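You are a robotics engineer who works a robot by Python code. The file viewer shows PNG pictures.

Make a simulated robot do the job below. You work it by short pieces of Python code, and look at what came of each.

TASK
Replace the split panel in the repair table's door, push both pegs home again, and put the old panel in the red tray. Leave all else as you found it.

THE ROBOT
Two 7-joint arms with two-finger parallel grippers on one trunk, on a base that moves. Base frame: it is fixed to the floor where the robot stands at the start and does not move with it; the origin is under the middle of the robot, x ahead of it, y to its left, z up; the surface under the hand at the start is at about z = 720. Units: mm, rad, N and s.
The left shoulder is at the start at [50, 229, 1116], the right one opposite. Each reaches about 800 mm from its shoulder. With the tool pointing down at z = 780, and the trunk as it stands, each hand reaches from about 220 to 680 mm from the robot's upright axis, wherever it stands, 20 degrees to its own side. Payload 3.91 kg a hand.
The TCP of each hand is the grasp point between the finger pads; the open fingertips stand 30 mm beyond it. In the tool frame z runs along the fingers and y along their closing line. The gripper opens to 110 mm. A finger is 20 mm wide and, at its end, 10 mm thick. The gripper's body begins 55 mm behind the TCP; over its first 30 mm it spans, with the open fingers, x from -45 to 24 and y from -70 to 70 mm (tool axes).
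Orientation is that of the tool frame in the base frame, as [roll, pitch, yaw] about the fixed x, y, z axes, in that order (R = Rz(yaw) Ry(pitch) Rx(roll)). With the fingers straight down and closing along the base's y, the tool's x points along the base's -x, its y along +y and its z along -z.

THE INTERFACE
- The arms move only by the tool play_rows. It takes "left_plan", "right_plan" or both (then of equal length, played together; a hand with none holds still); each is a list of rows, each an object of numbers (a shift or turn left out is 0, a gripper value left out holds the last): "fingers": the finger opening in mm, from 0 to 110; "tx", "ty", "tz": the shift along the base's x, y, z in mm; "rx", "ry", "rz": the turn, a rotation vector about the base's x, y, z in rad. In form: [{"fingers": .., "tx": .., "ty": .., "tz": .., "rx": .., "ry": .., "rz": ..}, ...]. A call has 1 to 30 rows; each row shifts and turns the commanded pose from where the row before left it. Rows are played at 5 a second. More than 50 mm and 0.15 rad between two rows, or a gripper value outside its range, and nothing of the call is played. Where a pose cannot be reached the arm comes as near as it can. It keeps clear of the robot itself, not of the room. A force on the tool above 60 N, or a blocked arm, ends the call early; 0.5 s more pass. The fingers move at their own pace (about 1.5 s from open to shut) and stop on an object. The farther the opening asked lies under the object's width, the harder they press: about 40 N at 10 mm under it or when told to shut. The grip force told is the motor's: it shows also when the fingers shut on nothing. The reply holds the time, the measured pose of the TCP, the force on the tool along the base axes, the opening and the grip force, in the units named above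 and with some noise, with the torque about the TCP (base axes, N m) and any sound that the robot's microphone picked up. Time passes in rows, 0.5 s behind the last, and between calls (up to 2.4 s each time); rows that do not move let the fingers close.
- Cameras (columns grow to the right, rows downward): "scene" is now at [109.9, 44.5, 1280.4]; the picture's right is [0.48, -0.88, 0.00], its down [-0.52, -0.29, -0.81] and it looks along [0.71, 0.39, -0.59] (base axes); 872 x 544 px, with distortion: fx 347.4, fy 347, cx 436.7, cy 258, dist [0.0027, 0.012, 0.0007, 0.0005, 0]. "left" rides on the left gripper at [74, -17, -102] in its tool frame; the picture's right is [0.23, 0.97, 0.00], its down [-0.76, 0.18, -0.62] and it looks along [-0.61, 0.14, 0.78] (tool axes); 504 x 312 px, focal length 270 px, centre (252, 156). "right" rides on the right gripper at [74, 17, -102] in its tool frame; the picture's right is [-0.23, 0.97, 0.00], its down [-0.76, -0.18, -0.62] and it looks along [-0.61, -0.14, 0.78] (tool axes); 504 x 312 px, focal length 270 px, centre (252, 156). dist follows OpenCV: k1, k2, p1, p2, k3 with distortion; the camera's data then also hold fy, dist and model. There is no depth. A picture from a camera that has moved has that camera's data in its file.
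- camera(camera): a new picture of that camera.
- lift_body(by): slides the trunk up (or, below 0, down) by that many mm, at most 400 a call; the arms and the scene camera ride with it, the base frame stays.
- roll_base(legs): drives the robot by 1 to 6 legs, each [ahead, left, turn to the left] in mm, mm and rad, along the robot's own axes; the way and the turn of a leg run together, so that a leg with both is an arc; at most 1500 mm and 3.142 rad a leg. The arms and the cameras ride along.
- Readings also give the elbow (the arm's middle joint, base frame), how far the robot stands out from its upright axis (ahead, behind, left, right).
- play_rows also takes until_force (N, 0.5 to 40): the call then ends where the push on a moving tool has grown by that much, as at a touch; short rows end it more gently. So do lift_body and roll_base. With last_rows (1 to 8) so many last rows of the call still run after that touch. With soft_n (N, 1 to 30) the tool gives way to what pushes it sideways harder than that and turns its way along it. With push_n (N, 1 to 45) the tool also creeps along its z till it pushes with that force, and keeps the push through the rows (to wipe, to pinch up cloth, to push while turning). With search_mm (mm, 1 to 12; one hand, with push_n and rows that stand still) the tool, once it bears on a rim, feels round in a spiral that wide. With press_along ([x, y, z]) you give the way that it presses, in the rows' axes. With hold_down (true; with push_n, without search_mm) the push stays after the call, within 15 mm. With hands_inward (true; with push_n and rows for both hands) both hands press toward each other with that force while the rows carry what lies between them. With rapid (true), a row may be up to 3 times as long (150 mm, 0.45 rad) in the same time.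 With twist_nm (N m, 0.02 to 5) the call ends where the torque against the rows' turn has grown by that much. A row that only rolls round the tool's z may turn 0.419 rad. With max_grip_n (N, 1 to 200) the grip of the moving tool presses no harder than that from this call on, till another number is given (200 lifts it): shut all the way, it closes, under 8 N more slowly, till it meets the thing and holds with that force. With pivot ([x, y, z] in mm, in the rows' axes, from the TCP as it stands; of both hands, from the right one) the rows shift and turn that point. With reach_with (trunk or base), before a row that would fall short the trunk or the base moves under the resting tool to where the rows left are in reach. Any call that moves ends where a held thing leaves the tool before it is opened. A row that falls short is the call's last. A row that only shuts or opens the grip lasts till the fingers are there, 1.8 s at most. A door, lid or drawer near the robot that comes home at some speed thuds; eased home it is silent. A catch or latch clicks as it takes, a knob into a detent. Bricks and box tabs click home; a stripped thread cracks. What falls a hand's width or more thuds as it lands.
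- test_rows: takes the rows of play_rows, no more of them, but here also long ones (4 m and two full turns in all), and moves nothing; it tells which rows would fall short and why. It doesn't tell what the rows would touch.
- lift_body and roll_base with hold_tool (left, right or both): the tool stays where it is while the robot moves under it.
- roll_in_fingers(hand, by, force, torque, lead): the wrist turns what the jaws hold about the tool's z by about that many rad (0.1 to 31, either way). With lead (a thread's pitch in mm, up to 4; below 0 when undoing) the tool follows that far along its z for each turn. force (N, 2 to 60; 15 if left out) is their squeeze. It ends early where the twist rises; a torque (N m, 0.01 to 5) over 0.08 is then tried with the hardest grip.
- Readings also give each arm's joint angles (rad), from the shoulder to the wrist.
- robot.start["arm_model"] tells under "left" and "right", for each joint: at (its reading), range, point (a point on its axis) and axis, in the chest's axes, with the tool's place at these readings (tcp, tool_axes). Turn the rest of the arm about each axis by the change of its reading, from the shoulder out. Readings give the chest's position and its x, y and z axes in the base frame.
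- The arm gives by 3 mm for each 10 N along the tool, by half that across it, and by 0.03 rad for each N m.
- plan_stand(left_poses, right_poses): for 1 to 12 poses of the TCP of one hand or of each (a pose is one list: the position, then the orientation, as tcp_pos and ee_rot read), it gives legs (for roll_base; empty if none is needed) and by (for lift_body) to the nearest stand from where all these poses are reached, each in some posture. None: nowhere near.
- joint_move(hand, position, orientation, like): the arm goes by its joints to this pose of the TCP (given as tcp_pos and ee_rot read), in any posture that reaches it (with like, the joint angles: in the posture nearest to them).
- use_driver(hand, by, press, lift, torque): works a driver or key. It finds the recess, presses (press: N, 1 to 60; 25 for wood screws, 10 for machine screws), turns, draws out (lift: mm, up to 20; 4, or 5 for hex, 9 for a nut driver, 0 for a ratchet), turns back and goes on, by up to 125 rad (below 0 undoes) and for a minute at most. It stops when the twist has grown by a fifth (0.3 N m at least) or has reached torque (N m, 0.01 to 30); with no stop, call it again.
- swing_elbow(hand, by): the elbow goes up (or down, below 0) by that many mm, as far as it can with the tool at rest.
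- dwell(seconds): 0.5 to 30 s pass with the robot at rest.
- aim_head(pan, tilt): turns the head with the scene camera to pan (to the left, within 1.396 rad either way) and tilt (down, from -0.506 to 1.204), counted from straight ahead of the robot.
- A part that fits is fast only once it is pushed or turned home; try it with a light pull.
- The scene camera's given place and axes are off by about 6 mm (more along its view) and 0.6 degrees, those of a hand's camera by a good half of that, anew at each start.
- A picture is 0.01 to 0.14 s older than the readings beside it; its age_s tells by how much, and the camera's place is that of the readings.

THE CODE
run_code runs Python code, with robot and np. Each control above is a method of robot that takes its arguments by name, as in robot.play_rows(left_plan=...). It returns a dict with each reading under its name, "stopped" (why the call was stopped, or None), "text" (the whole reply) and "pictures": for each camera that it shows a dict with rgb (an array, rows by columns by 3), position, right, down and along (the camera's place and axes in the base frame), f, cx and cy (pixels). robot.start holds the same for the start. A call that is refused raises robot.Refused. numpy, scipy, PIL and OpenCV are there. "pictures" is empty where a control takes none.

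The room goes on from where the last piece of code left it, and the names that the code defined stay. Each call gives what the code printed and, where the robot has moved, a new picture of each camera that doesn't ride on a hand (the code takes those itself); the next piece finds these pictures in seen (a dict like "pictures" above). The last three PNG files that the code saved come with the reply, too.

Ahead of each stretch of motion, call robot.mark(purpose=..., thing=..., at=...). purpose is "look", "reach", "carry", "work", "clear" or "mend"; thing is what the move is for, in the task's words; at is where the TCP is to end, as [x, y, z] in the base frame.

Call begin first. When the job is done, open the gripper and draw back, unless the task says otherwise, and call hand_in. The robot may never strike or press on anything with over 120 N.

Request:
begin()

```text
The code runs in /workdir/runs/start0.
time: 0.0
left_tcp_pos: [311.4, 352.9, 1106.1]
left_ee_rot: [-3.142, 0.001, 3.14]
left_force: [0.3, -0.6, 0.0]
left_ft_torque: [0.01, -0.01, -0.01]
left_opening: 109.9
left_grip_force: 0.0
left_joint angles: [0.106, 2.039, 0.278, 2.087, 2.168, -1.651, 0.581]
left_elbow: [53.3, 502.3, 1259.4]
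right_tcp_pos: [413.3, 40.4, 1087.4]
right_ee_rot: [3.141, 0.0, 3.139]
right_force: [-0.2, 0.5, 0.6]
right_ft_torque: [-0.02, -0.03, -0.03]
right_opening: 109.8
right_grip_force: 0.1
right_joint angles: [1.681, 0.061, -1.178, 1.461, -1.499, 1.979, -1.705]
right_elbow: [359.5, -230.9, 1154.7]
trunk travel left (down, up): [-336.0, 167.0]
robot x, y, heading: [-0.8, -3.5, 0.003]
stands out: [459.0, 295.0, 577.0, 295.0]
chest position: [-0.0, 1.2, 1116.7]
chest axes: [[1.0, 0.0, 0.0], [0.0, 1.0, 0.0], [0.0, 0.0, 1.0]]
head pan, tilt: [0.504, 0.634]
at 0 s; pictures: scene
```

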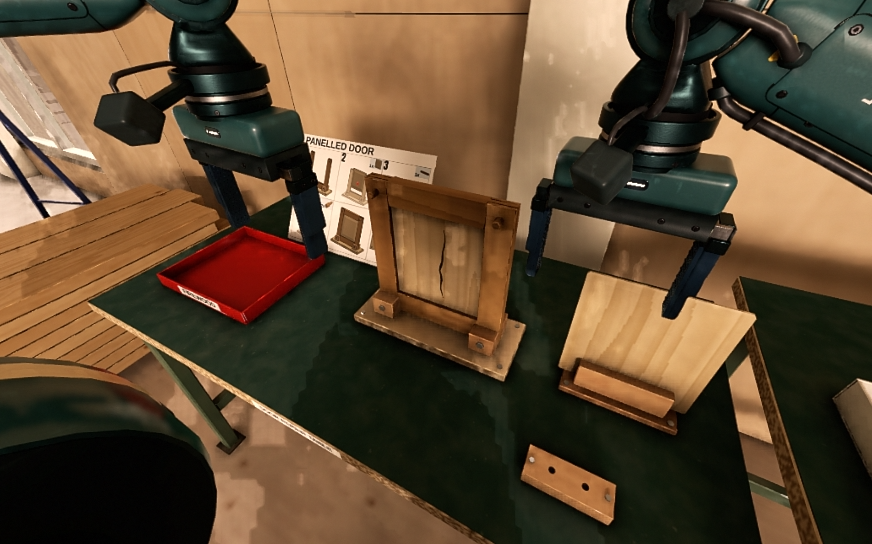

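```python
from PIL import Image
import cv2
def save(p,name,scale=2,crop=None):
    im=Image.fromarray(p['rgb'])
    if crop: im=im.crop(crop)
    im=im.resize((int(im.width*scale),int(im.height*scale)),Image.LANCZOS); im.save(name)
P={}
for c in ['scene','left','right']:
    r=robot.camera(camera=c); P[c]=r['pictures'][c]
    print(c,{k:v for k,v in P[c].items() if k!='rgb'})
save(P['scene'],'s.png',4,(280,120,560,400))
save(P['left'],'l.png',2);save(P['right'],'r.png',2)
print(robot.start.keys()); print(robot.start['arm_model'])
```

```text
scene {'position': array([ 109.9,   44.5, 1280.4]), 'right': array([ 0.4835, -0.8754,  0.    ]), 'down': array([-0.5179, -0.286 , -0.8062]), 'along': array([ 0.7057,  0.3898, -0.5916]), 'f': 347.4, 'cx': 436.7, 'cy': 258.0, 'fy': 347.0, 'dist': array([0.0027, 0.012 , 0.0007, 0.0005, 0.    ]), 'model': 'radial', 'age_s': 0.05}
left {'position': array([ 237.2,  335. , 1208.2]), 'right': array([-0.2261,  0.9741,  0.0014]), 'down': array([0.7625, 0.1762, 0.6225]), 'along': array([ 0.6062,  0.1419, -0.7826]), 'f': 270.2, 'cx': 252.0, 'cy': 156.0, 'age_s': 0.04}
right {'position': array([ 340.8,   56.3, 1188.5]), 'right': array([0.2259, 0.9742, 0.    ]), 'down': array([ 0.7614, -0.1766,  0.6239]), 'along': array([ 0.6077, -0.1409, -0.7815]), 'f': 270.2, 'cx': 252.0, 'cy': 156.0, 'age_s': 0.027}
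dict_keys(['stopped', 'text', 'time', 'left_tcp_pos', 'left_ee_rot', 'left_force', 'left_ft_torque', 'left_opening', 'left_grip_force', 'left_joint angles', 'left_elbow', 'right_tcp_pos', 'right_ee_rot', 'right_force', 'right_ft_torque', 'right_opening', 'right_grip_force', 'right_joint angles', 'right_elbow', 'trunk travel left (down, up)', 'robot x, y, heading', 'stands out', 'chest position', 'chest axes', 'head pan, tilt', 'pictures', 'arm_model'])
{'left': {'at': [0.10716, 2.03837, 0.27716, 2.08689, 2.1677, -1.65038, 0.58189], 'range': [[-1.15192, 2.96706], [-0.40143, 2.56563], [-2.56563, 2.56563], [0.03491, 2.51327], [-2.86234, 2.86234], [-2.00713, 2.00713], [-3.00197, 3.00197]], 'point': [[50.0, 164.6, 0.0], [50.0, 229.0, 0.0], [45.5, 312.0, 41.7], [53.7, 503.3, 145.8], [142.0, 465.0, 164.7], [311.9, 353.3, 180.9], [311.9, 353.3, 125.9]], 'axis': [[0.0, -1.0, 0.0], [0.9943, 0.0, 0.1069], [0.0482, -0.8927, -0.4481], [0.3639, 0.4334, -0.8244], [-0.8328, 0.5478, -0.0796], [-0.5495, -0.8355, -0.0001], [-0.0002, 0.0, 1.0]], 'slides': [False, False, False, False, False, False, False], 'tcp': [311.9, 353.3, -9.1], 'tool_axes': [[-1.0, -0.0001, -0.0002], [-0.0001, 1.0, 0.0], [0.0002, 0.0, -1.0]]}, 'right': {'at': [1.67988, 0.06161, -1.1774, 1.46154, -1.49906, 1.97868, -1.70519], 'range': [[-1.15192, 2.96706], [-0.40143, 2.56563], [-2.56563, 2.56563], [0.03491, 2.51327], [-2.86234, 2.86234], [-2.00713, 2.00713], [-3.00197, 3.00197]], 'point': [[50.0, -164.6, 0.0], [50.0, -229.0, 0.0], [142.3, -234.7, 10.1], [357.9, -229.6, 41.4], [389.4, -145.5, 80.8], [414.4, 40.0, 161.8], [414.4, 40.1, 106.8]], 'axis': [[0.0, -1.0, 0.0], [0.1089, 0.0, -0.9941], [0.9922, -0.0615, 0.1087], [-0.124, -0.3825, 0.9156], [0.1228, 0.9097, 0.3967], [-0.991, 0.1338, 0.0], [0.0, 0.0001, -1.0]], 'slides':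 [False, False, False, False, False, False, False], 'tcp': [414.4, 40.1, -28.2], 'tool_axes': [[-1.0, -0.0002, 0.0], [-0.0002, 1.0, 0.0001], [0.0, 0.0001, -1.0]]}}
at 0 s; pictures: s.png, l.png, r.png
```

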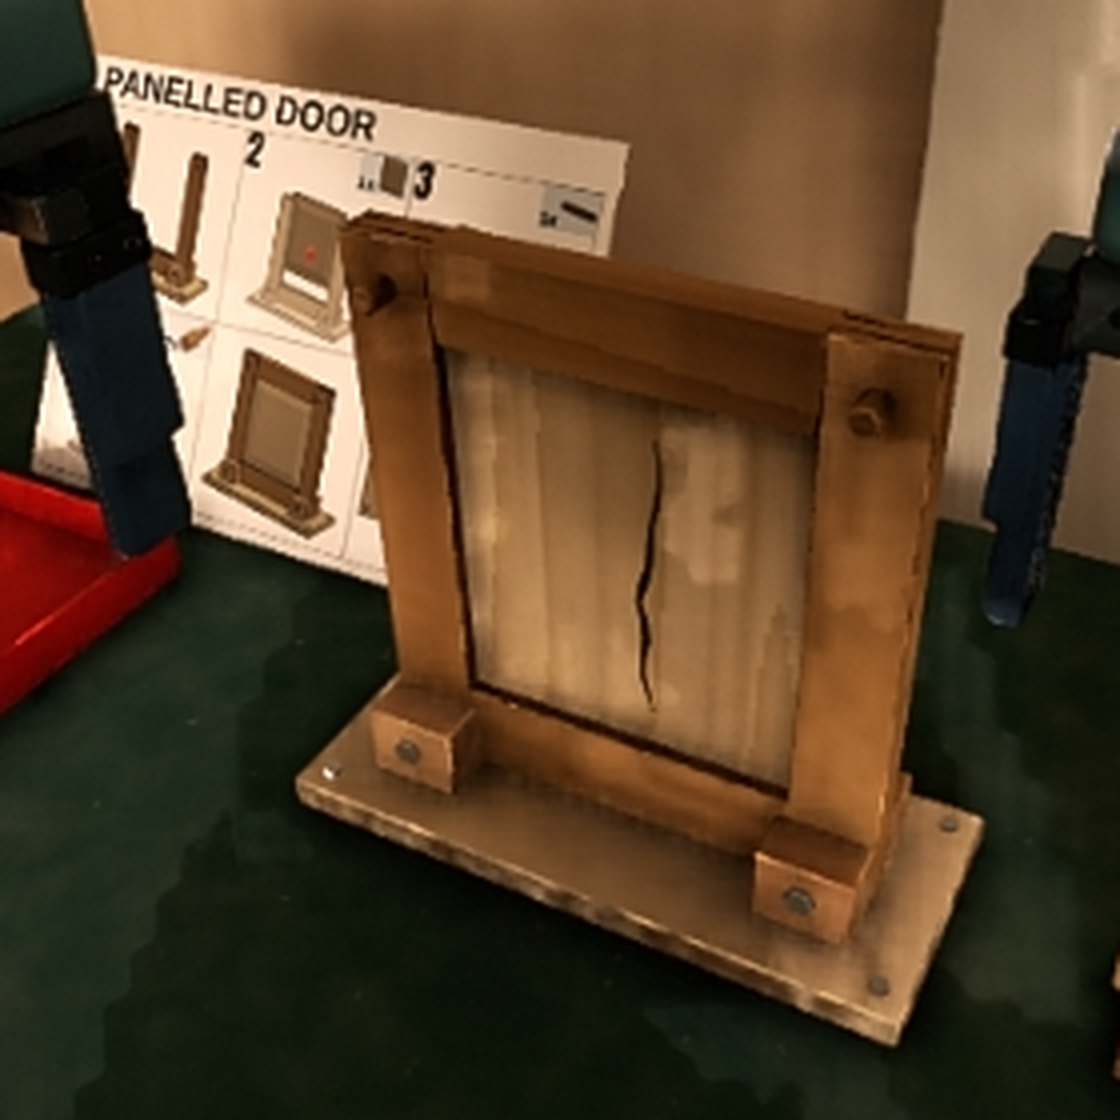

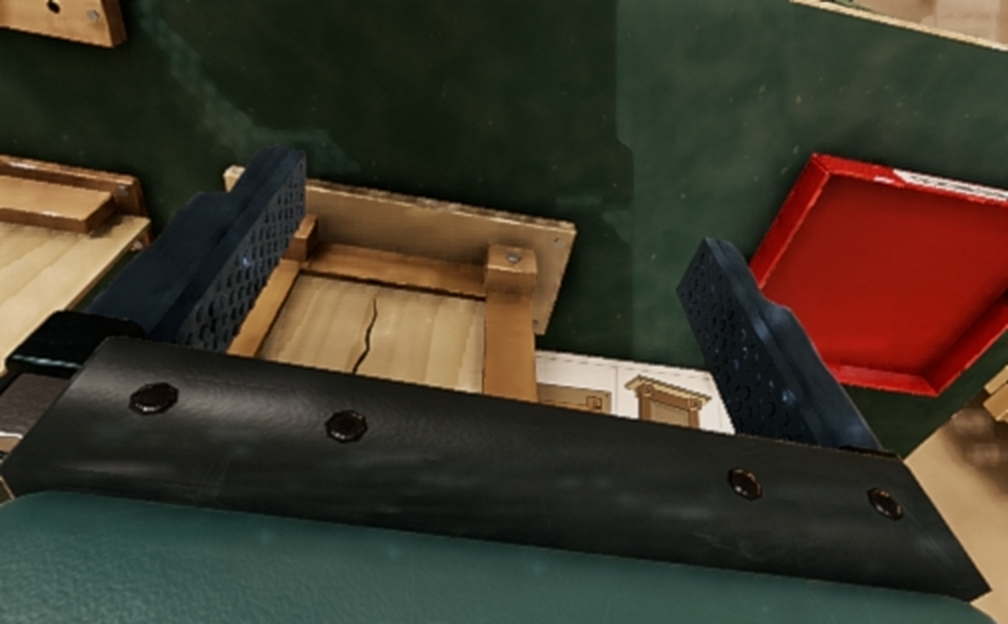

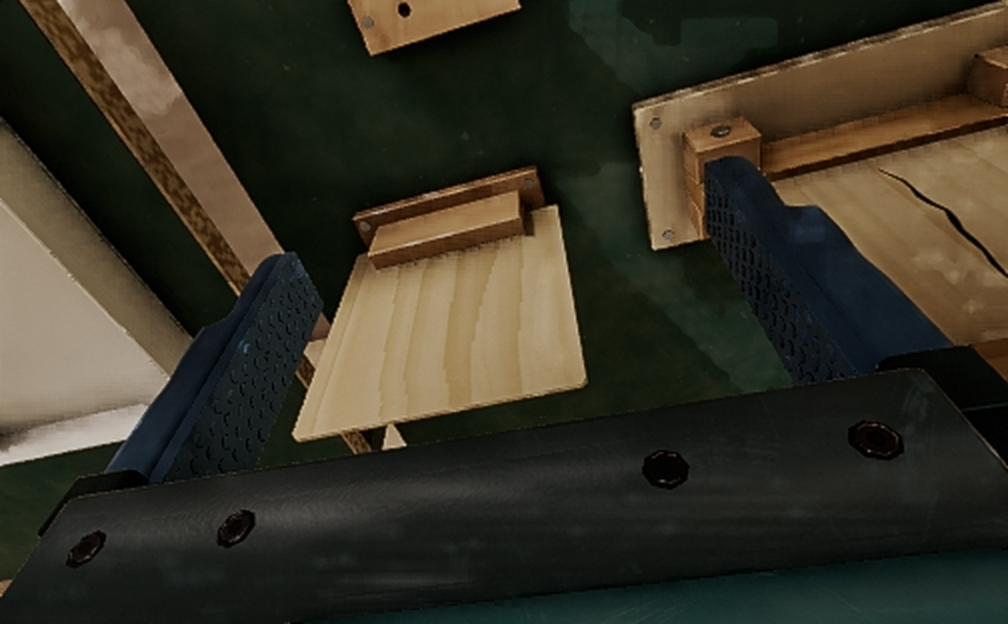

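```python
from PIL import ImageDraw
from scipy.spatial.transform import Rotation as Rot
def ray(p,u,v):
    fy=p.get('fy',p['f'])
    if 'dist' in p:
        K=np.array([[p['f'],0,p['cx']],[0,fy,p['cy']],[0,0,1]])
        x,y=cv2.undistortPoints(np.array([[[u,v]]],float),K,np.array(p['dist']))[0,0]
    else: x,y=(u-p['cx'])/p['f'],(v-p['cy'])/fy
    d=x*np.array(p['right'])+y*np.array(p['down'])+np.array(p['along'])
    return np.array(p['position']),d/np.linalg.norm(d)
def onz(p,u,v,z):
    o,d=ray(p,u,v); return o+d*(z-o[2])/d[2]
def onplane(p,u,v,q,n):
    o,d=ray(p,u,v); return o+d*np.dot(np.array(q)-o,n)/np.dot(d,n)
def proj(p,X):
    X=np.array(X,float)-p['position']; c=np.array([X@p['right'],X@p['down'],X@p['along']])
    x,y=c[0]/c[2],c[1]/c[2]
    if 'dist' in p:
        k1,k2,p1,p2,k3=p['dist']; r2=x*x+y*y; s=1+k1*r2+k2*r2*r2+k3*r2**3
        x,y=x*s+2*p1*x*y+p2*(r2+2*x*x),y*s+p1*(r2+2*y*y)+2*p2*x*y
    return np.array([p['f']*x+p['cx'],p.get('fy',p['f'])*y+p['cy']])
def tri(*obs):
    A=np.zeros((3,3));b=np.zeros(3);rs=[ray(*o) for o in obs]
    for o,d in rs:
        M=np.eye(3)-np.outer(d,d);A+=M;b+=M@o
    X=np.linalg.solve(A,b)
    return X.round(1),[round(float(np.linalg.norm(np.cross(X-o,d))),1) for o,d in rs]
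def zoom(p,name,crop,scale=6,step=10,pts=None,gamma=1.0):
    a=p['rgb']
    if gamma!=1: a=(255*(a/255.)**gamma).astype(np.uint8)
    im=Image.fromarray(a).crop(crop); im=im.resize((int(im.width*scale),int(im.height*scale)),Image.BICUBIC)
    d=ImageDraw.Draw(im)
    for u in range((crop[0]//step+1)*step,crop[2],step):
        x=(u-crop[0]+.5)*scale; d.line([(x,0),(x,8)],fill='cyan'); d.text((x-8,9),str(u),fill='cyan')
        for v in range((crop[1]//step+1)*step,crop[3],step):
            y=(v-crop[1]+.5)*scale; d.point([(x,y),(x+1,y),(x,y+1),(x+1,y+1)],fill='cyan')
    for v in range((crop[1]//step+1)*step,crop[3],step):
        y=(v-crop[1]+.5)*scale; d.line([(0,y),(8,y)],fill='cyan'); d.text((10,y-5),str(v),fill='cyan')
    if pts is not None:
        for X in pts:
            u,v=proj(p,X); x=(u-crop[0]+.5)*scale;y=(v-crop[1]+.5)*scale
            d.ellipse([x-2,y-2,x+2,y+2],outline='magenta')
    im.save(name)
np.set_printoptions(suppress=True,precision=3)
P0=dict(P)
zoom(P['scene'],'a.png',(345,160,535,390),5,gamma=.7)
zoom(P['scene'],'b.png',(510,260,770,535),4,20,gamma=.7)
zoom(P['scene'],'c.png',(140,120,450,335),4,20)
```

```text
at 0 s; pictures: a.png, b.png, c.png
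```

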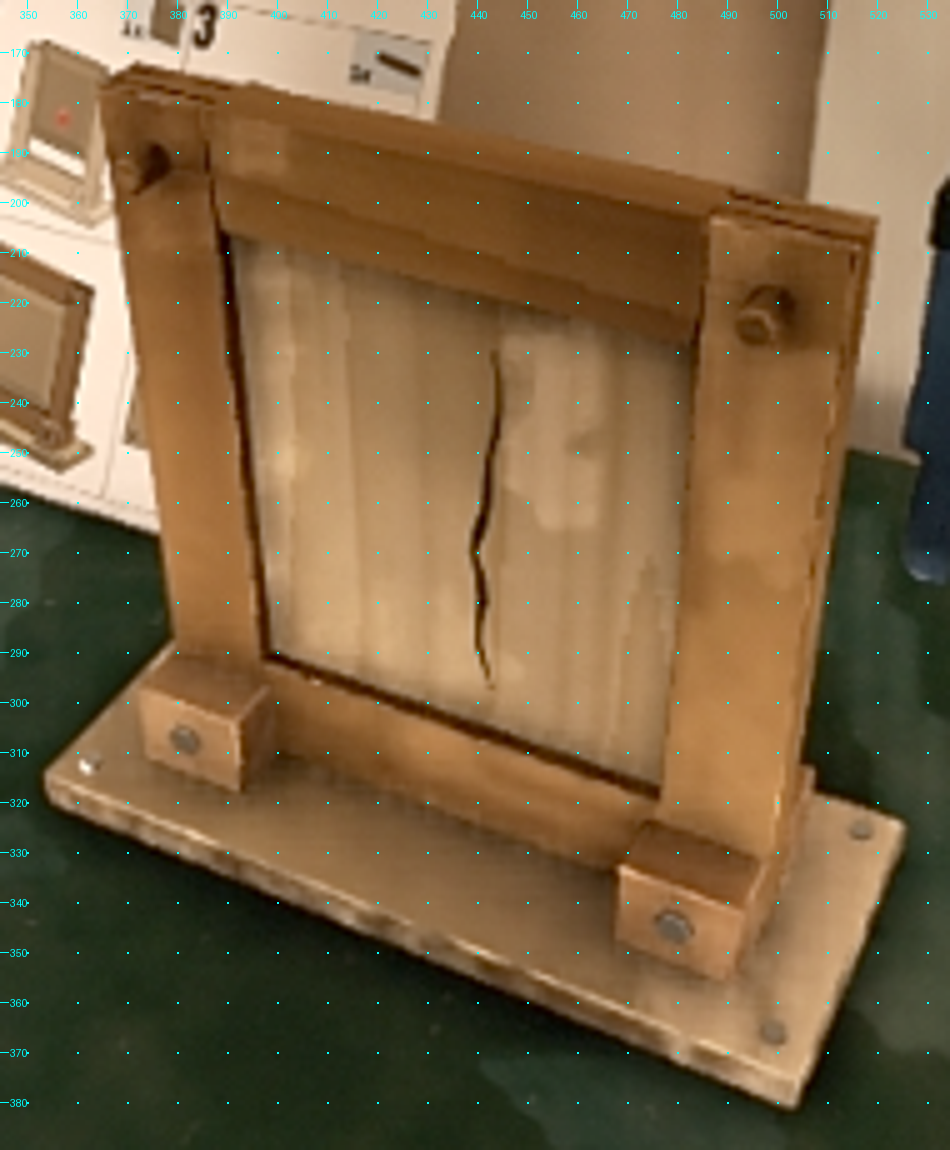

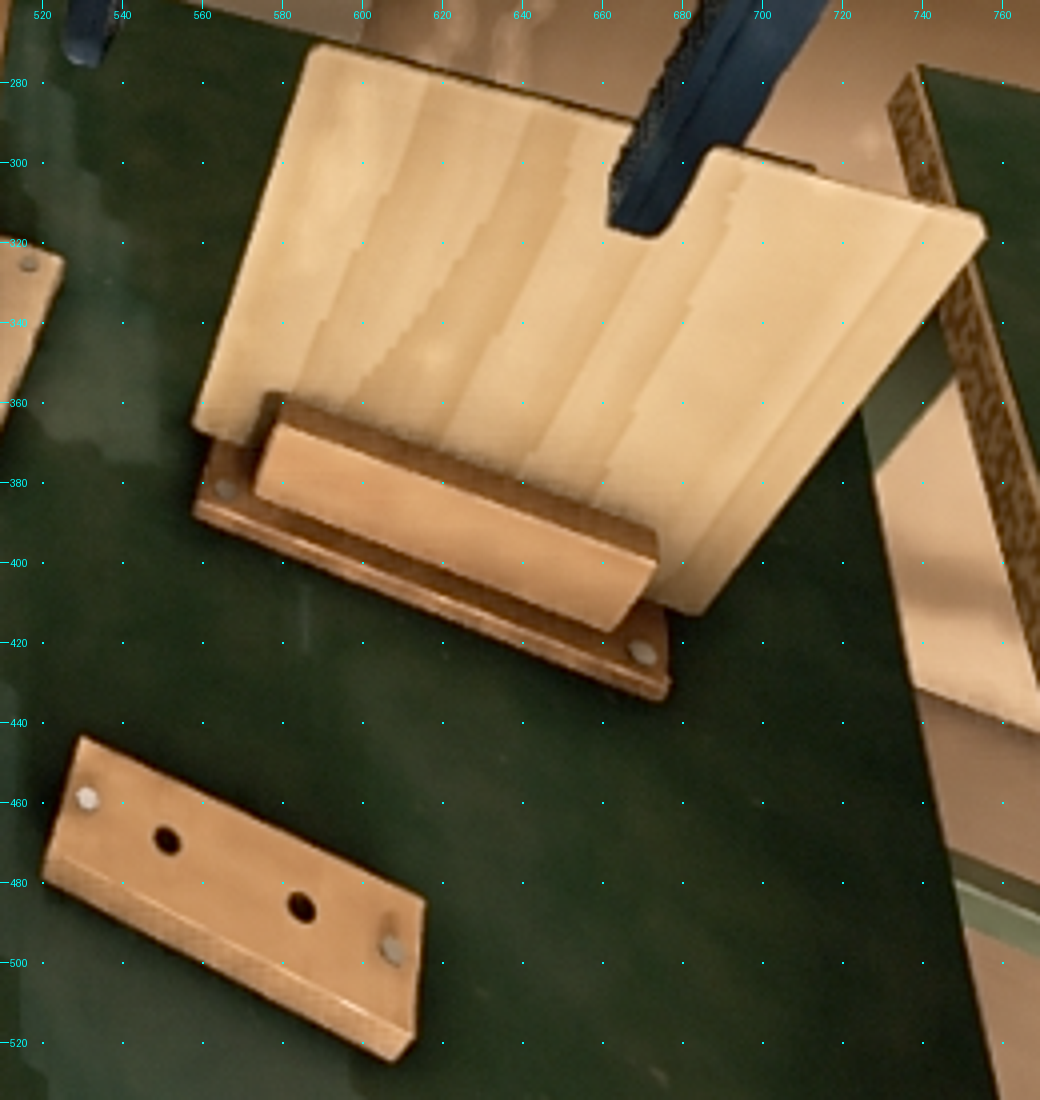

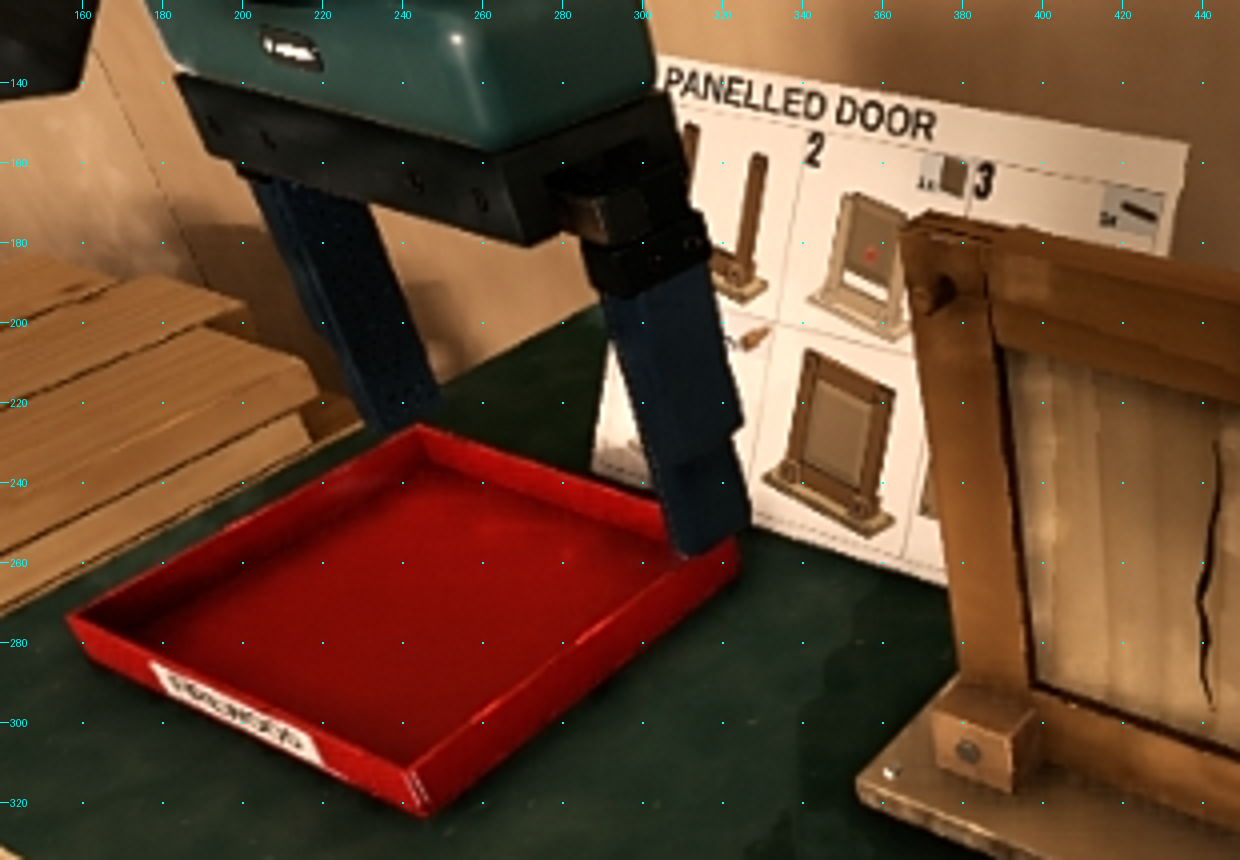

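```python
zoom(P['left'],'a.png',(100,70,380,230),4,20,gamma=.7)
zoom(P['right'],'b.png',(300,0,504,180),5,10,gamma=.7)
zoom(P['right'],'c.png',(130,0,310,230),5,10,gamma=.7)
```

```text
at 0 s; pictures: a.png, b.png, c.png
```

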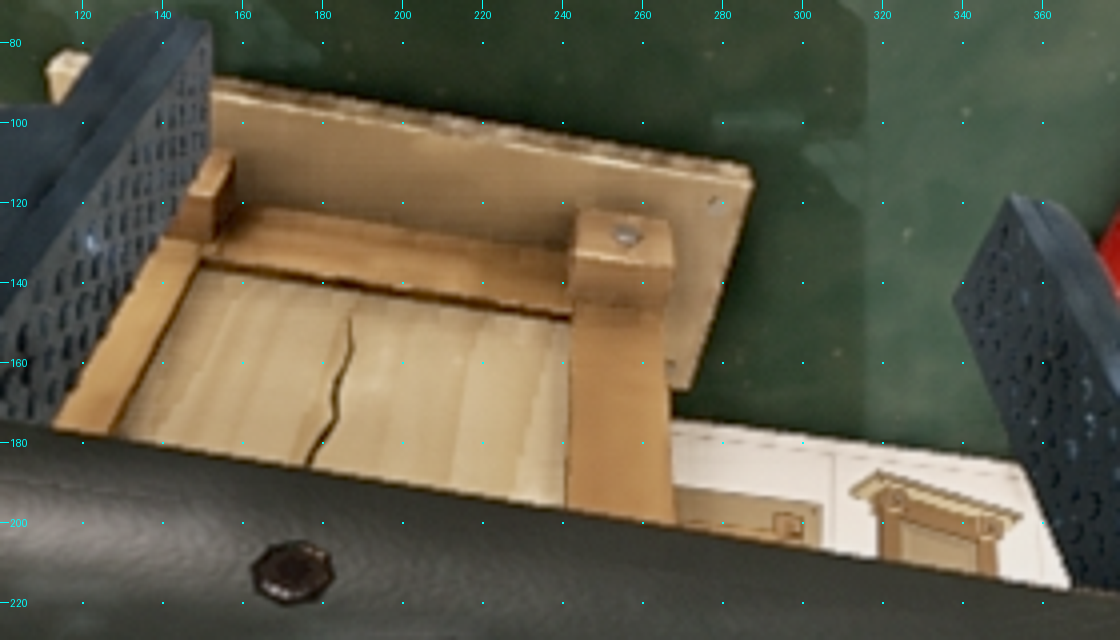

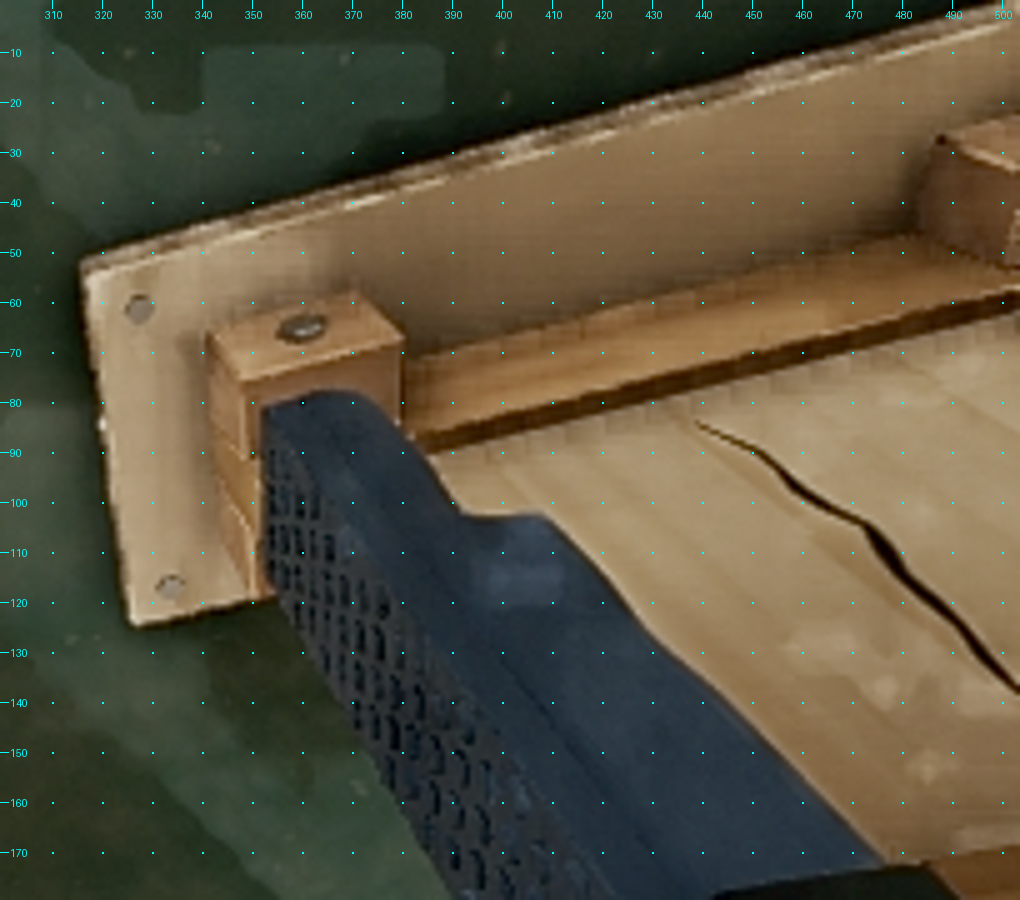

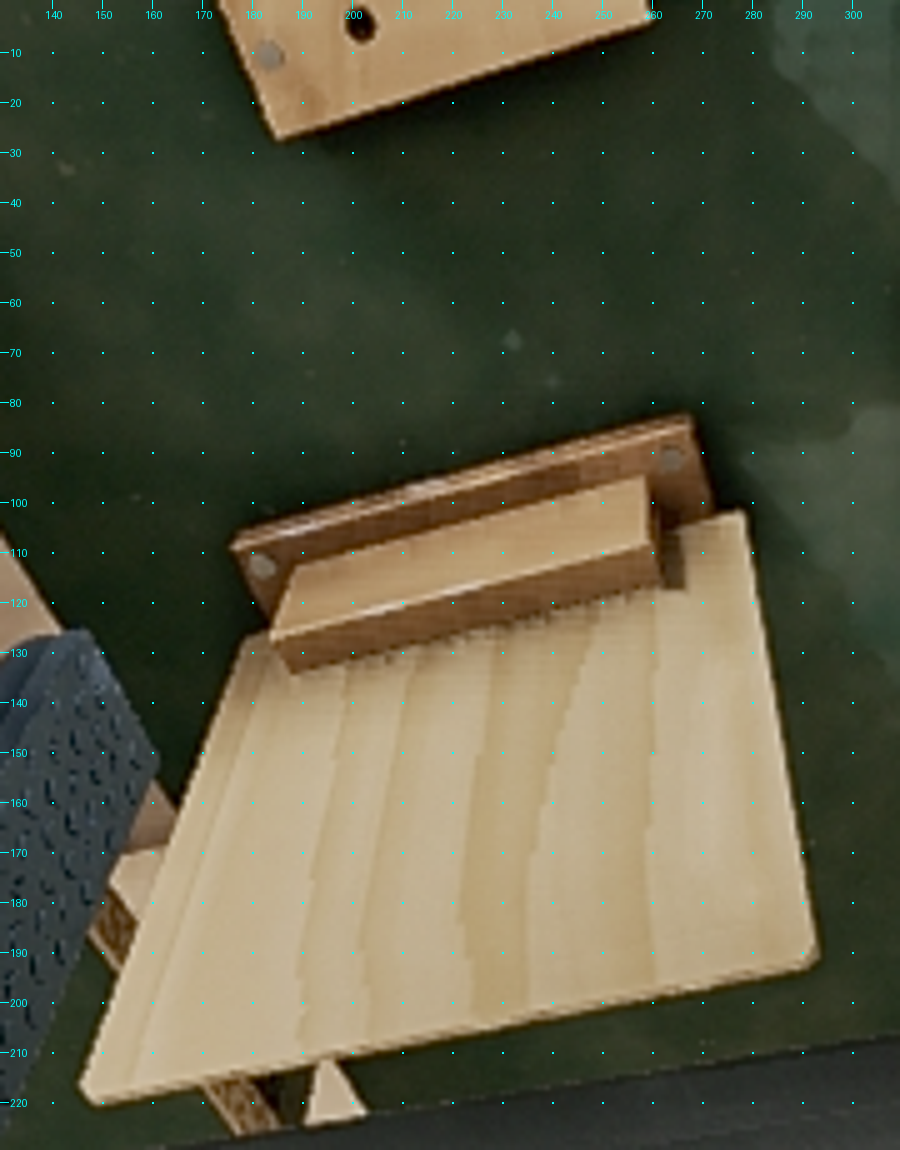

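```python
S,L,Rr=P0['scene'],P0['left'],P0['right']
print('screw FR',tri((S,499,365.8),(Rr,327.2,61.2)))
print('screw BR',tri((S,516.6,325.3),(Rr,333.7,116.8)))
print('bolt R',tri((S,478.8,345),(Rr,360,65)))
print('bolt L',tri((S,381.5,307.3),(L,256,128.5)))
print('screw FL',tri((S,362.5,312.3),(L,278,120.5)))
print('crack bot',tri((S,442.8,297),(L,186.7,148.5),(Rr,438.5,84)))
print('corner FR',tri((S,504.5,376.5),(Rr,316.5,54.5),(L,111.5,85.5)))
print('corner FL',tri((S,353.5,314.5),(L,287.5,115.5)))
print('rack screw L',tri((S,566,381.3),(Rr,263.7,91)))
print('rack screw R',tri((S,670,422.3),(Rr,182,112.7)))
print('panel TL',tri((S,587.5,271),(Rr,293,192)))
print('panel TR',tri((S,757,314),(Rr,146,220)))
print('panel BL',tri((S,557,367),(Rr,278.5,101)))
print('panel BR',tri((S,684,414),(Rr,179,127)))
print('holder hole R',tri((S,584.7,486.2),(Rr,201.5,4.3)))
print('holder screw R',tri((S,607.5,497),(Rr,183.5,10.5)))
print('holder hole L',tri((S,551,469.5),(L,27,3)))
for n,u,v in [('trayFR',243,311),('trayFL',156,274),('trayBL',244,225),('trayBR',324,252)]: print(n,onz(S,u,v,745),onz(S,u,v,750))
print(onz(S,246,324,720),onz(S,160,283,720))
for u,v in [(88,302),(493,543),(760,543),(725,365),(590,268),(290,196)]: print('table',onz(S,u,v,720))
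```

```text
screw FR (array([527.4, 142.6, 724.9]), [2.8, 2.8])
screw BR (array([634.4, 145.7, 734.3]), [3.9, 3.9])
bolt R (array([535.4, 189.5, 749.7]), [3.0, 3.0])
bolt L (array([522.2, 409.1, 753. ]), [2.1, 2.1])
screw FL (array([507. , 452. , 730.6]), [2.0, 2.0])
crack bot (array([563.4, 285. , 807. ]), [3.4, 4.3, 4.0])
corner FR (array([509.2, 125.1, 724.7]), [2.6, 4.2, 3.3])
corner FL (array([494.5, 468.4, 726.3]), [2.7, 2.7])
rack screw L (array([562.1,  24.3, 714.6]), [3.4, 3.4])
rack screw R (array([ 579.4, -149.3,  698.3]), [2.5, 2.5])
panel TL (array([622.3,  47.2, 924.5]), [2.8, 2.8])
panel TR (array([ 627.8, -175.7,  929.2]), [0.7, 0.7])
panel BL (array([593.2,  47.1, 705.9]), [4.2, 4.2])
panel BR (array([ 615.8, -173.3,  689.1]), [2.8, 2.8])
holder hole R (array([398.6, -38.5, 715.9]), [1.3, 1.3])
holder screw R (array([400.4, -68.8, 715.7]), [1.2, 1.2])
holder hole L (array([391.4,   8.8, 726.6]), [0.4, 0.4])
trayFR [378.012 669.297 745.   ] [375.508 663.462 750.   ]
trayFL [360.234 965.131 745.   ] [357.896 956.533 750.   ]
trayBL [616.432 982.574 745.   ] [611.702 973.813 750.   ]
trayBR [626.969 673.687 745.   ] [622.141 667.811 750.   ]
[367.758 658.244 720.   ] [356.69 962.33 720.  ]
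table [ 241.387 1033.771  720.   ]
table [272.423  52.031 720.   ]
table [ 441.551 -240.596  720.   ]
table [ 742.352 -233.966  720.   ]
table [933.937  40.82  720.   ]
table [ 853.939 1059.517  720.   ]
at 0 s; pictures: none, as the robot has not moved
```

```python
def shot(c,n=4):
    ps=[robot.camera(camera=c)['pictures'][c] for i in range(n)]
    p=dict(ps[-1]); p['rgb']=np.mean([q['rgb'] for q in ps],0).round().astype(np.uint8)
    for k in ['position','right','down','along']: p[k]=np.mean([q[k] for q in ps],0)
    return p
r=robot.camera(camera='left'); print(r['text']); print(r.keys())
for i in range(3):
    q=robot.camera(camera='left')['pictures']['left']; print(q['position'],q['along'])
S=shot('scene',8)
n=np.array([np.cos(.05),np.sin(.05),0]); q=np.array([559,190,0])
for nm,u,v in [('pegR base',499,221),('pegL base',376,192),('TR front',517,208),('TR in',487,202.5),('TL',365,177.5),('TL in',385.5,181),('rail bot R',484,229),('rail bot L',388,205),('bot rail R',477,320),('bot rail L',396,292),('blockR top',497,330),('blockR top',474,323.5),('blockL',379,287.5)]:
    print(nm,onplane(S,u,v,q,n))
zoom(S,'a.png',(355,165,405,215),16,gamma=.6)
zoom(S,'b.png',(475,190,525,240),16,gamma=.6)
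zoom(S,'c.png',(280,125,440,275),7,20)
```

```text
taken
dict_keys(['stopped', 'text', 'taken', 'pictures'])
[ 237.2  335.  1208.2] [ 0.606  0.142 -0.783]
[ 237.2  335.  1208.2] [ 0.606  0.142 -0.783]
[ 237.2  335.  1208.2] [ 0.606  0.142 -0.783]
pegR base [ 559.294  184.129 1012.323]
pegL base [ 548.086  408.107 1013.624]
TR front [ 560.499  160.055 1040.247]
TR in [ 558.211  205.765 1038.819]
TL [ 547.09   428.011 1036.847]
TL in [ 549.197  385.89  1038.514]
rail bot R [558.172 206.542 991.999]
rail bot L [549.226 385.323 993.404]
bot rail R [558.326 203.465 787.571]
bot rail L [549.22  385.445 788.03 ]
blockR top [560.376 162.508 779.389]
blockR top [558.059 208.807 775.336]
blockL [547.057 428.66  784.038]
at 0 s; pictures: a.png, b.png, c.png
```

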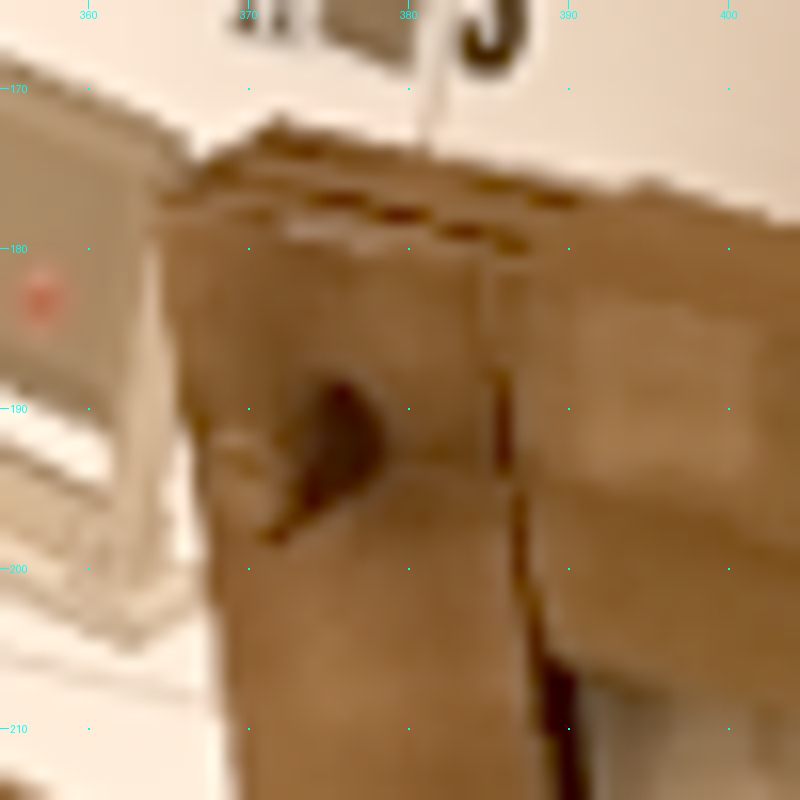

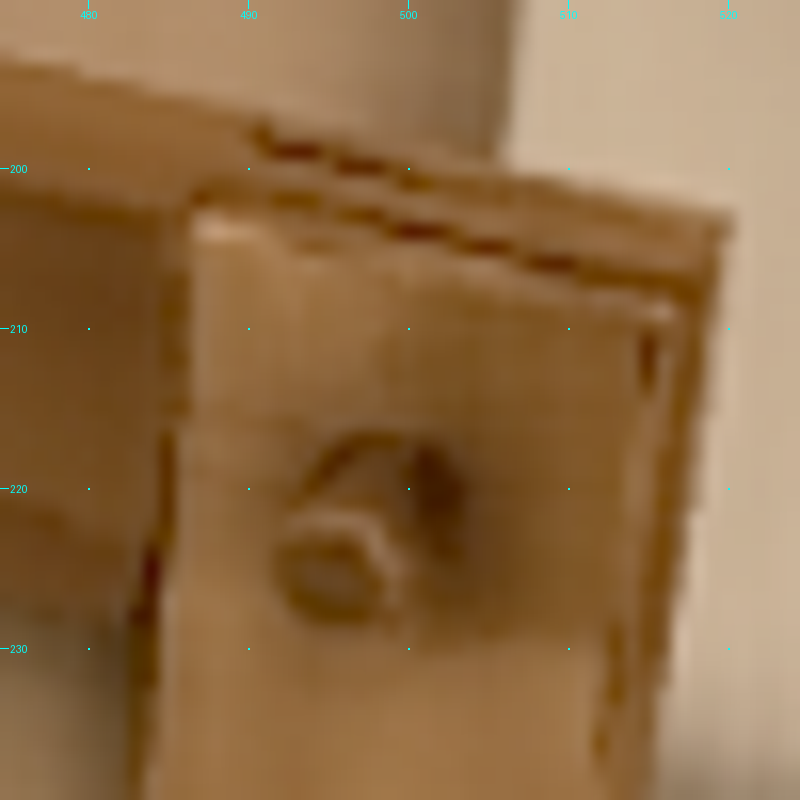

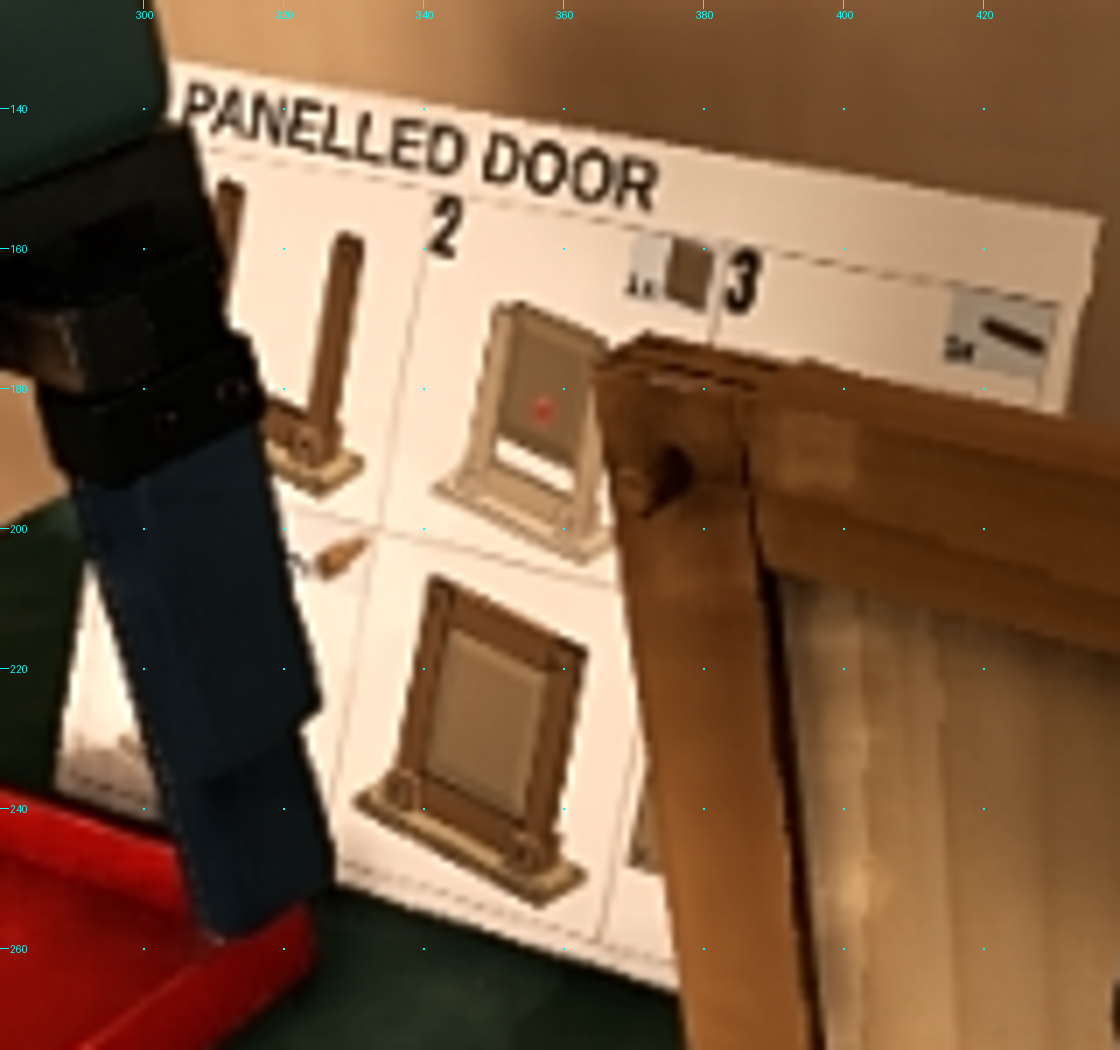

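```python
S0=S
robot.mark(purpose='look',thing='repair table',at=[413,40,1087])
r=robot.aim_head(pan=-0.15,tilt=1.1); print(r['text'])
S1=shot('scene',4)
save(S1,'a.png',1.6)
zoom(S0,'b.png',(240,385,360,470),8,20)
```

```text
time: 1.4
left_tcp_pos: [311.4, 352.9, 1106.1]
left_ee_rot: [-3.142, 0.001, 3.14]
left_force: [0.2, 0.1, 0.2]
left_ft_torque: [-0.04, 0.0, 0.0]
left_opening: 109.9
left_grip_force: 0.0
left_joint angles: [0.106, 2.039, 0.278, 2.087, 2.168, -1.651, 0.581]
left_elbow: [53.3, 502.3, 1259.4]
right_tcp_pos: [413.3, 40.4, 1087.4]
right_ee_rot: [3.141, 0.0, 3.139]
right_force: [-0.6, 0.5, -0.8]
right_ft_torque: [-0.03, -0.01, 0.02]
right_opening: 109.8
right_grip_force: 0.1
right_joint angles: [1.681, 0.061, -1.178, 1.461, -1.499, 1.979, -1.705]
right_elbow: [359.5, -230.9, 1154.7]
trunk travel left (down, up): [-336.0, 167.0]
robot x, y, heading: [-0.8, -3.5, 0.003]
stands out: [459.0, 295.0, 577.0, 295.0]
chest position: [-0.0, 1.2, 1116.7]
chest axes: [[1.0, 0.0, 0.0], [0.0, 1.0, 0.0], [0.0, 0.0, 1.0]]
head pan, tilt: [-0.15, 1.1]
at 1 s; pictures: scene, a.png, b.png
```

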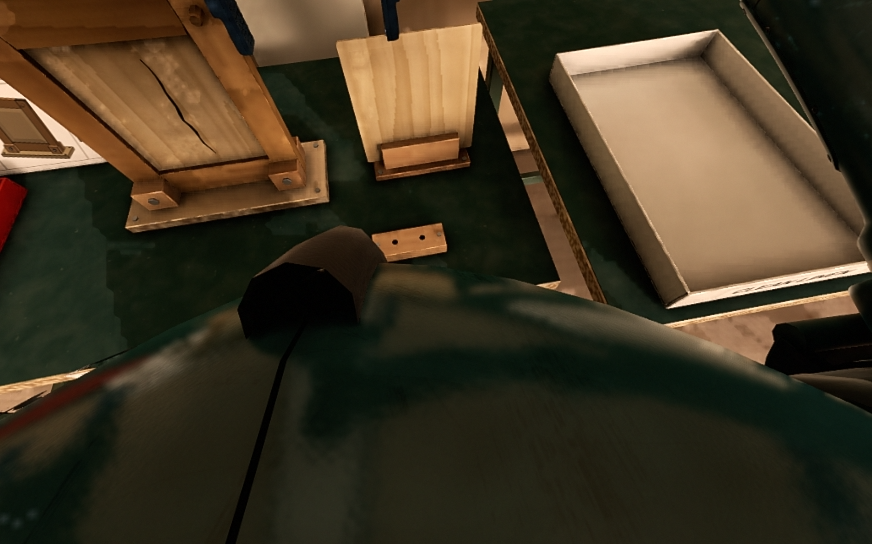

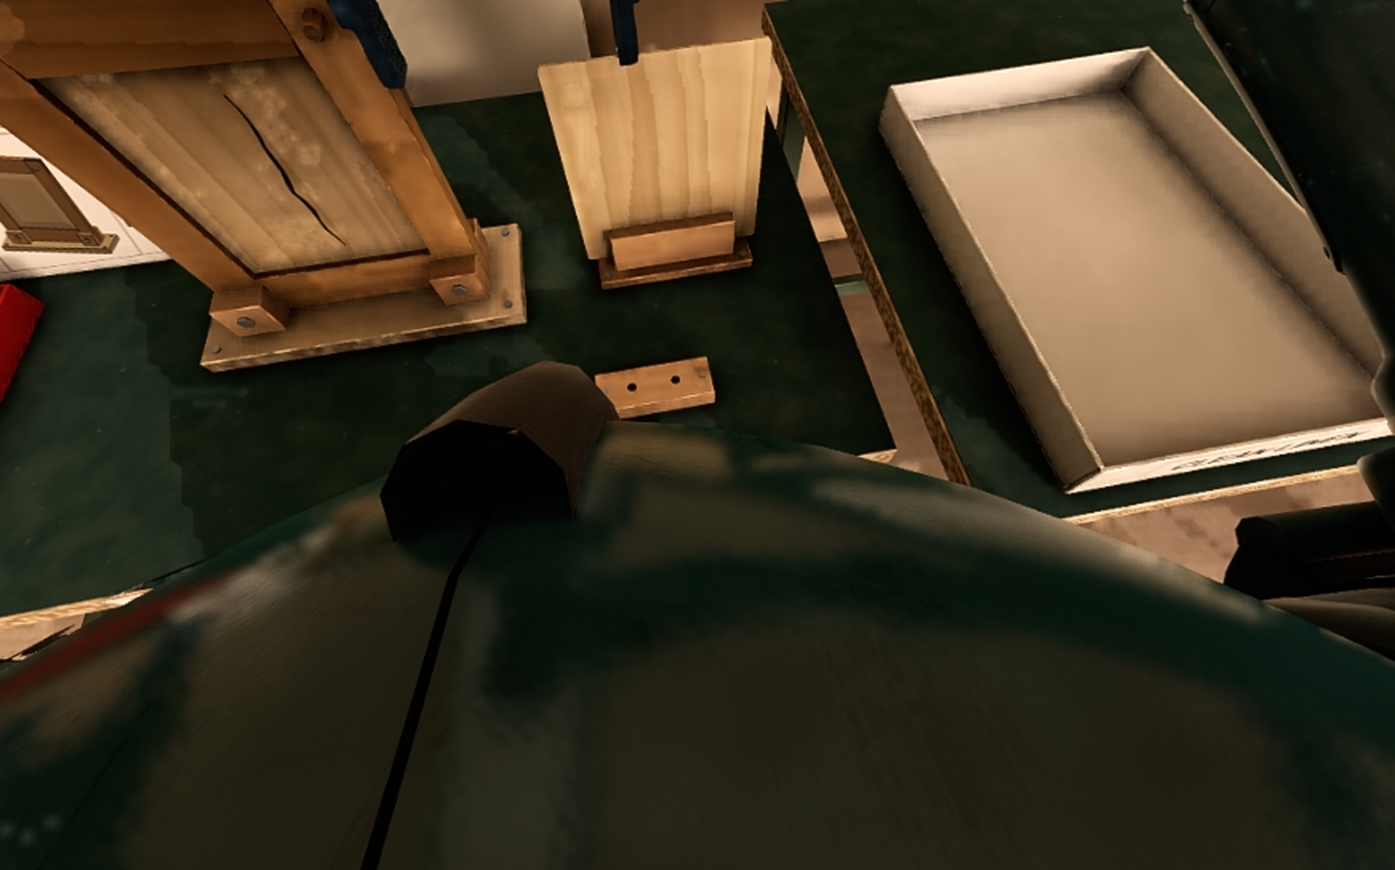

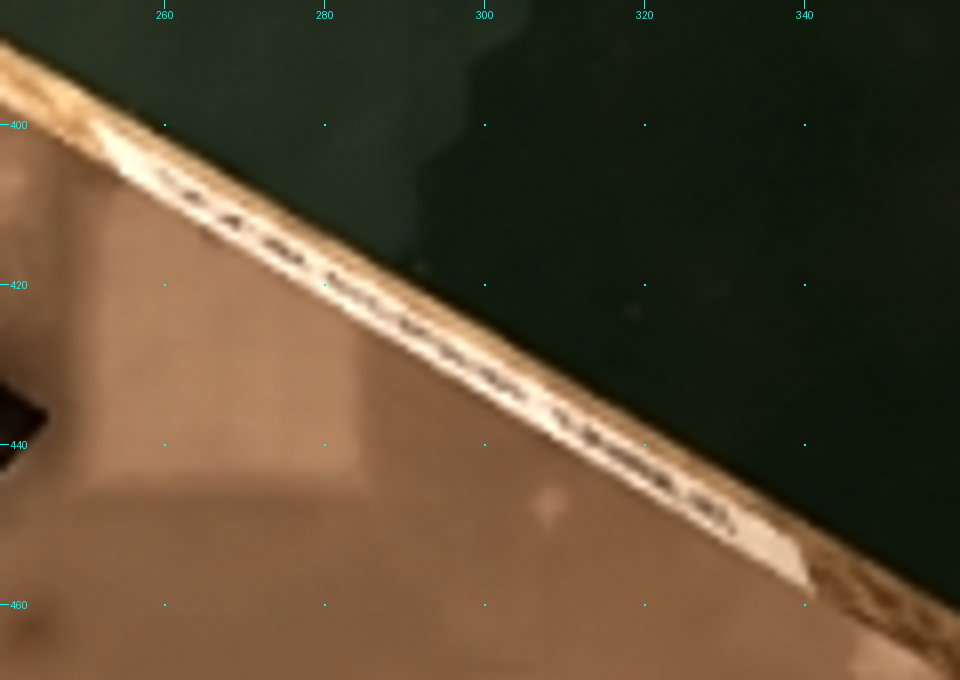

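```python
import re
def Rm(rpy): return Rot.from_euler('xyz',rpy)
def pose(r,h): return np.array(r[h+'_tcp_pos'],float),Rm(r[h+'_ee_rot'])
def frame(z,y):
    z=np.array(z,float);z/=np.linalg.norm(z);y=np.array(y,float);y=y-z*(y@z);y/=np.linalg.norm(y)
    return Rot.from_matrix(np.c_[np.cross(y,z),y,z])
def mkrow(dp,dr=(0,0,0),f=None):
    d=dict(tx=float(dp[0]),ty=float(dp[1]),tz=float(dp[2]),rx=float(dr[0]),ry=float(dr[1]),rz=float(dr[2]))
    if f is not None: d['fingers']=float(f)
    return d
def longrows(start,wps):
    rows=[];p,R=start
    for w in wps:
        rows.append(mkrow(np.array(w[0])-p,(w[1]*R.inv()).as_rotvec())); p,R=np.array(w[0],float),w[1]
    return rows
last=r
def test(h,wps,off=(0,0,0)):
    wps=[(np.array(w[0])-np.array(off),w[1]) for w in wps]
    t=robot.test_rows(**{h+'_plan':longrows(pose(last,h),wps)}); return t['text']
yaw=0.05
def axes(yaw): return np.array([np.cos(yaw),np.sin(yaw),0]),np.array([-np.sin(yaw),np.cos(yaw),0])
N,W=axes(yaw); Z=np.array([0,0,1.])
pegR=np.array([559,184,1012.]);pegL=np.array([548,408,1013.])
Rh=frame(N,W); Rd=frame(-Z,W)
print(test('right',[(pegR-100*N,Rh),(pegR-32*N,Rh),(pegR-80*N,Rh),([395,-38,850],Rd),([395,-38,765],Rd)]))
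print(test('left',[(pegL-100*N,Rh),(pegL-32*N,Rh),(pegL-80*N,Rh),([391,9,850],Rd),([391,9,765],Rd)]))
print(onz(S0,230,443,0), onz(S1,560,281,720),S1['position'])
for u,v in [(394.5,242),(422,237)]: print(onz(S1,u,v,740))
for u,v in [(551,469.5),(584.7,486.2)]: print(onz(S0,u,v,740))
```

```text
every row is in reach
left hand would fall short: row 4 (row 4: the arm would meet the other arm; short by 9.0 mm and 0.035 rad; another posture of the arm reaches the last pose; with reach_with the robot looks for a place from which the rows are in reach)
[293.094 995.338   0.   ] [ 285.455 -242.367  720.   ] [  94.3   -9.9 1242.8]
[387.281  16.649 740.   ]
[389.969 -29.834 740.   ]
[385.04    9.547 740.   ]
[386.558 -36.13  740.   ]
at 1 s; pictures: scene
```

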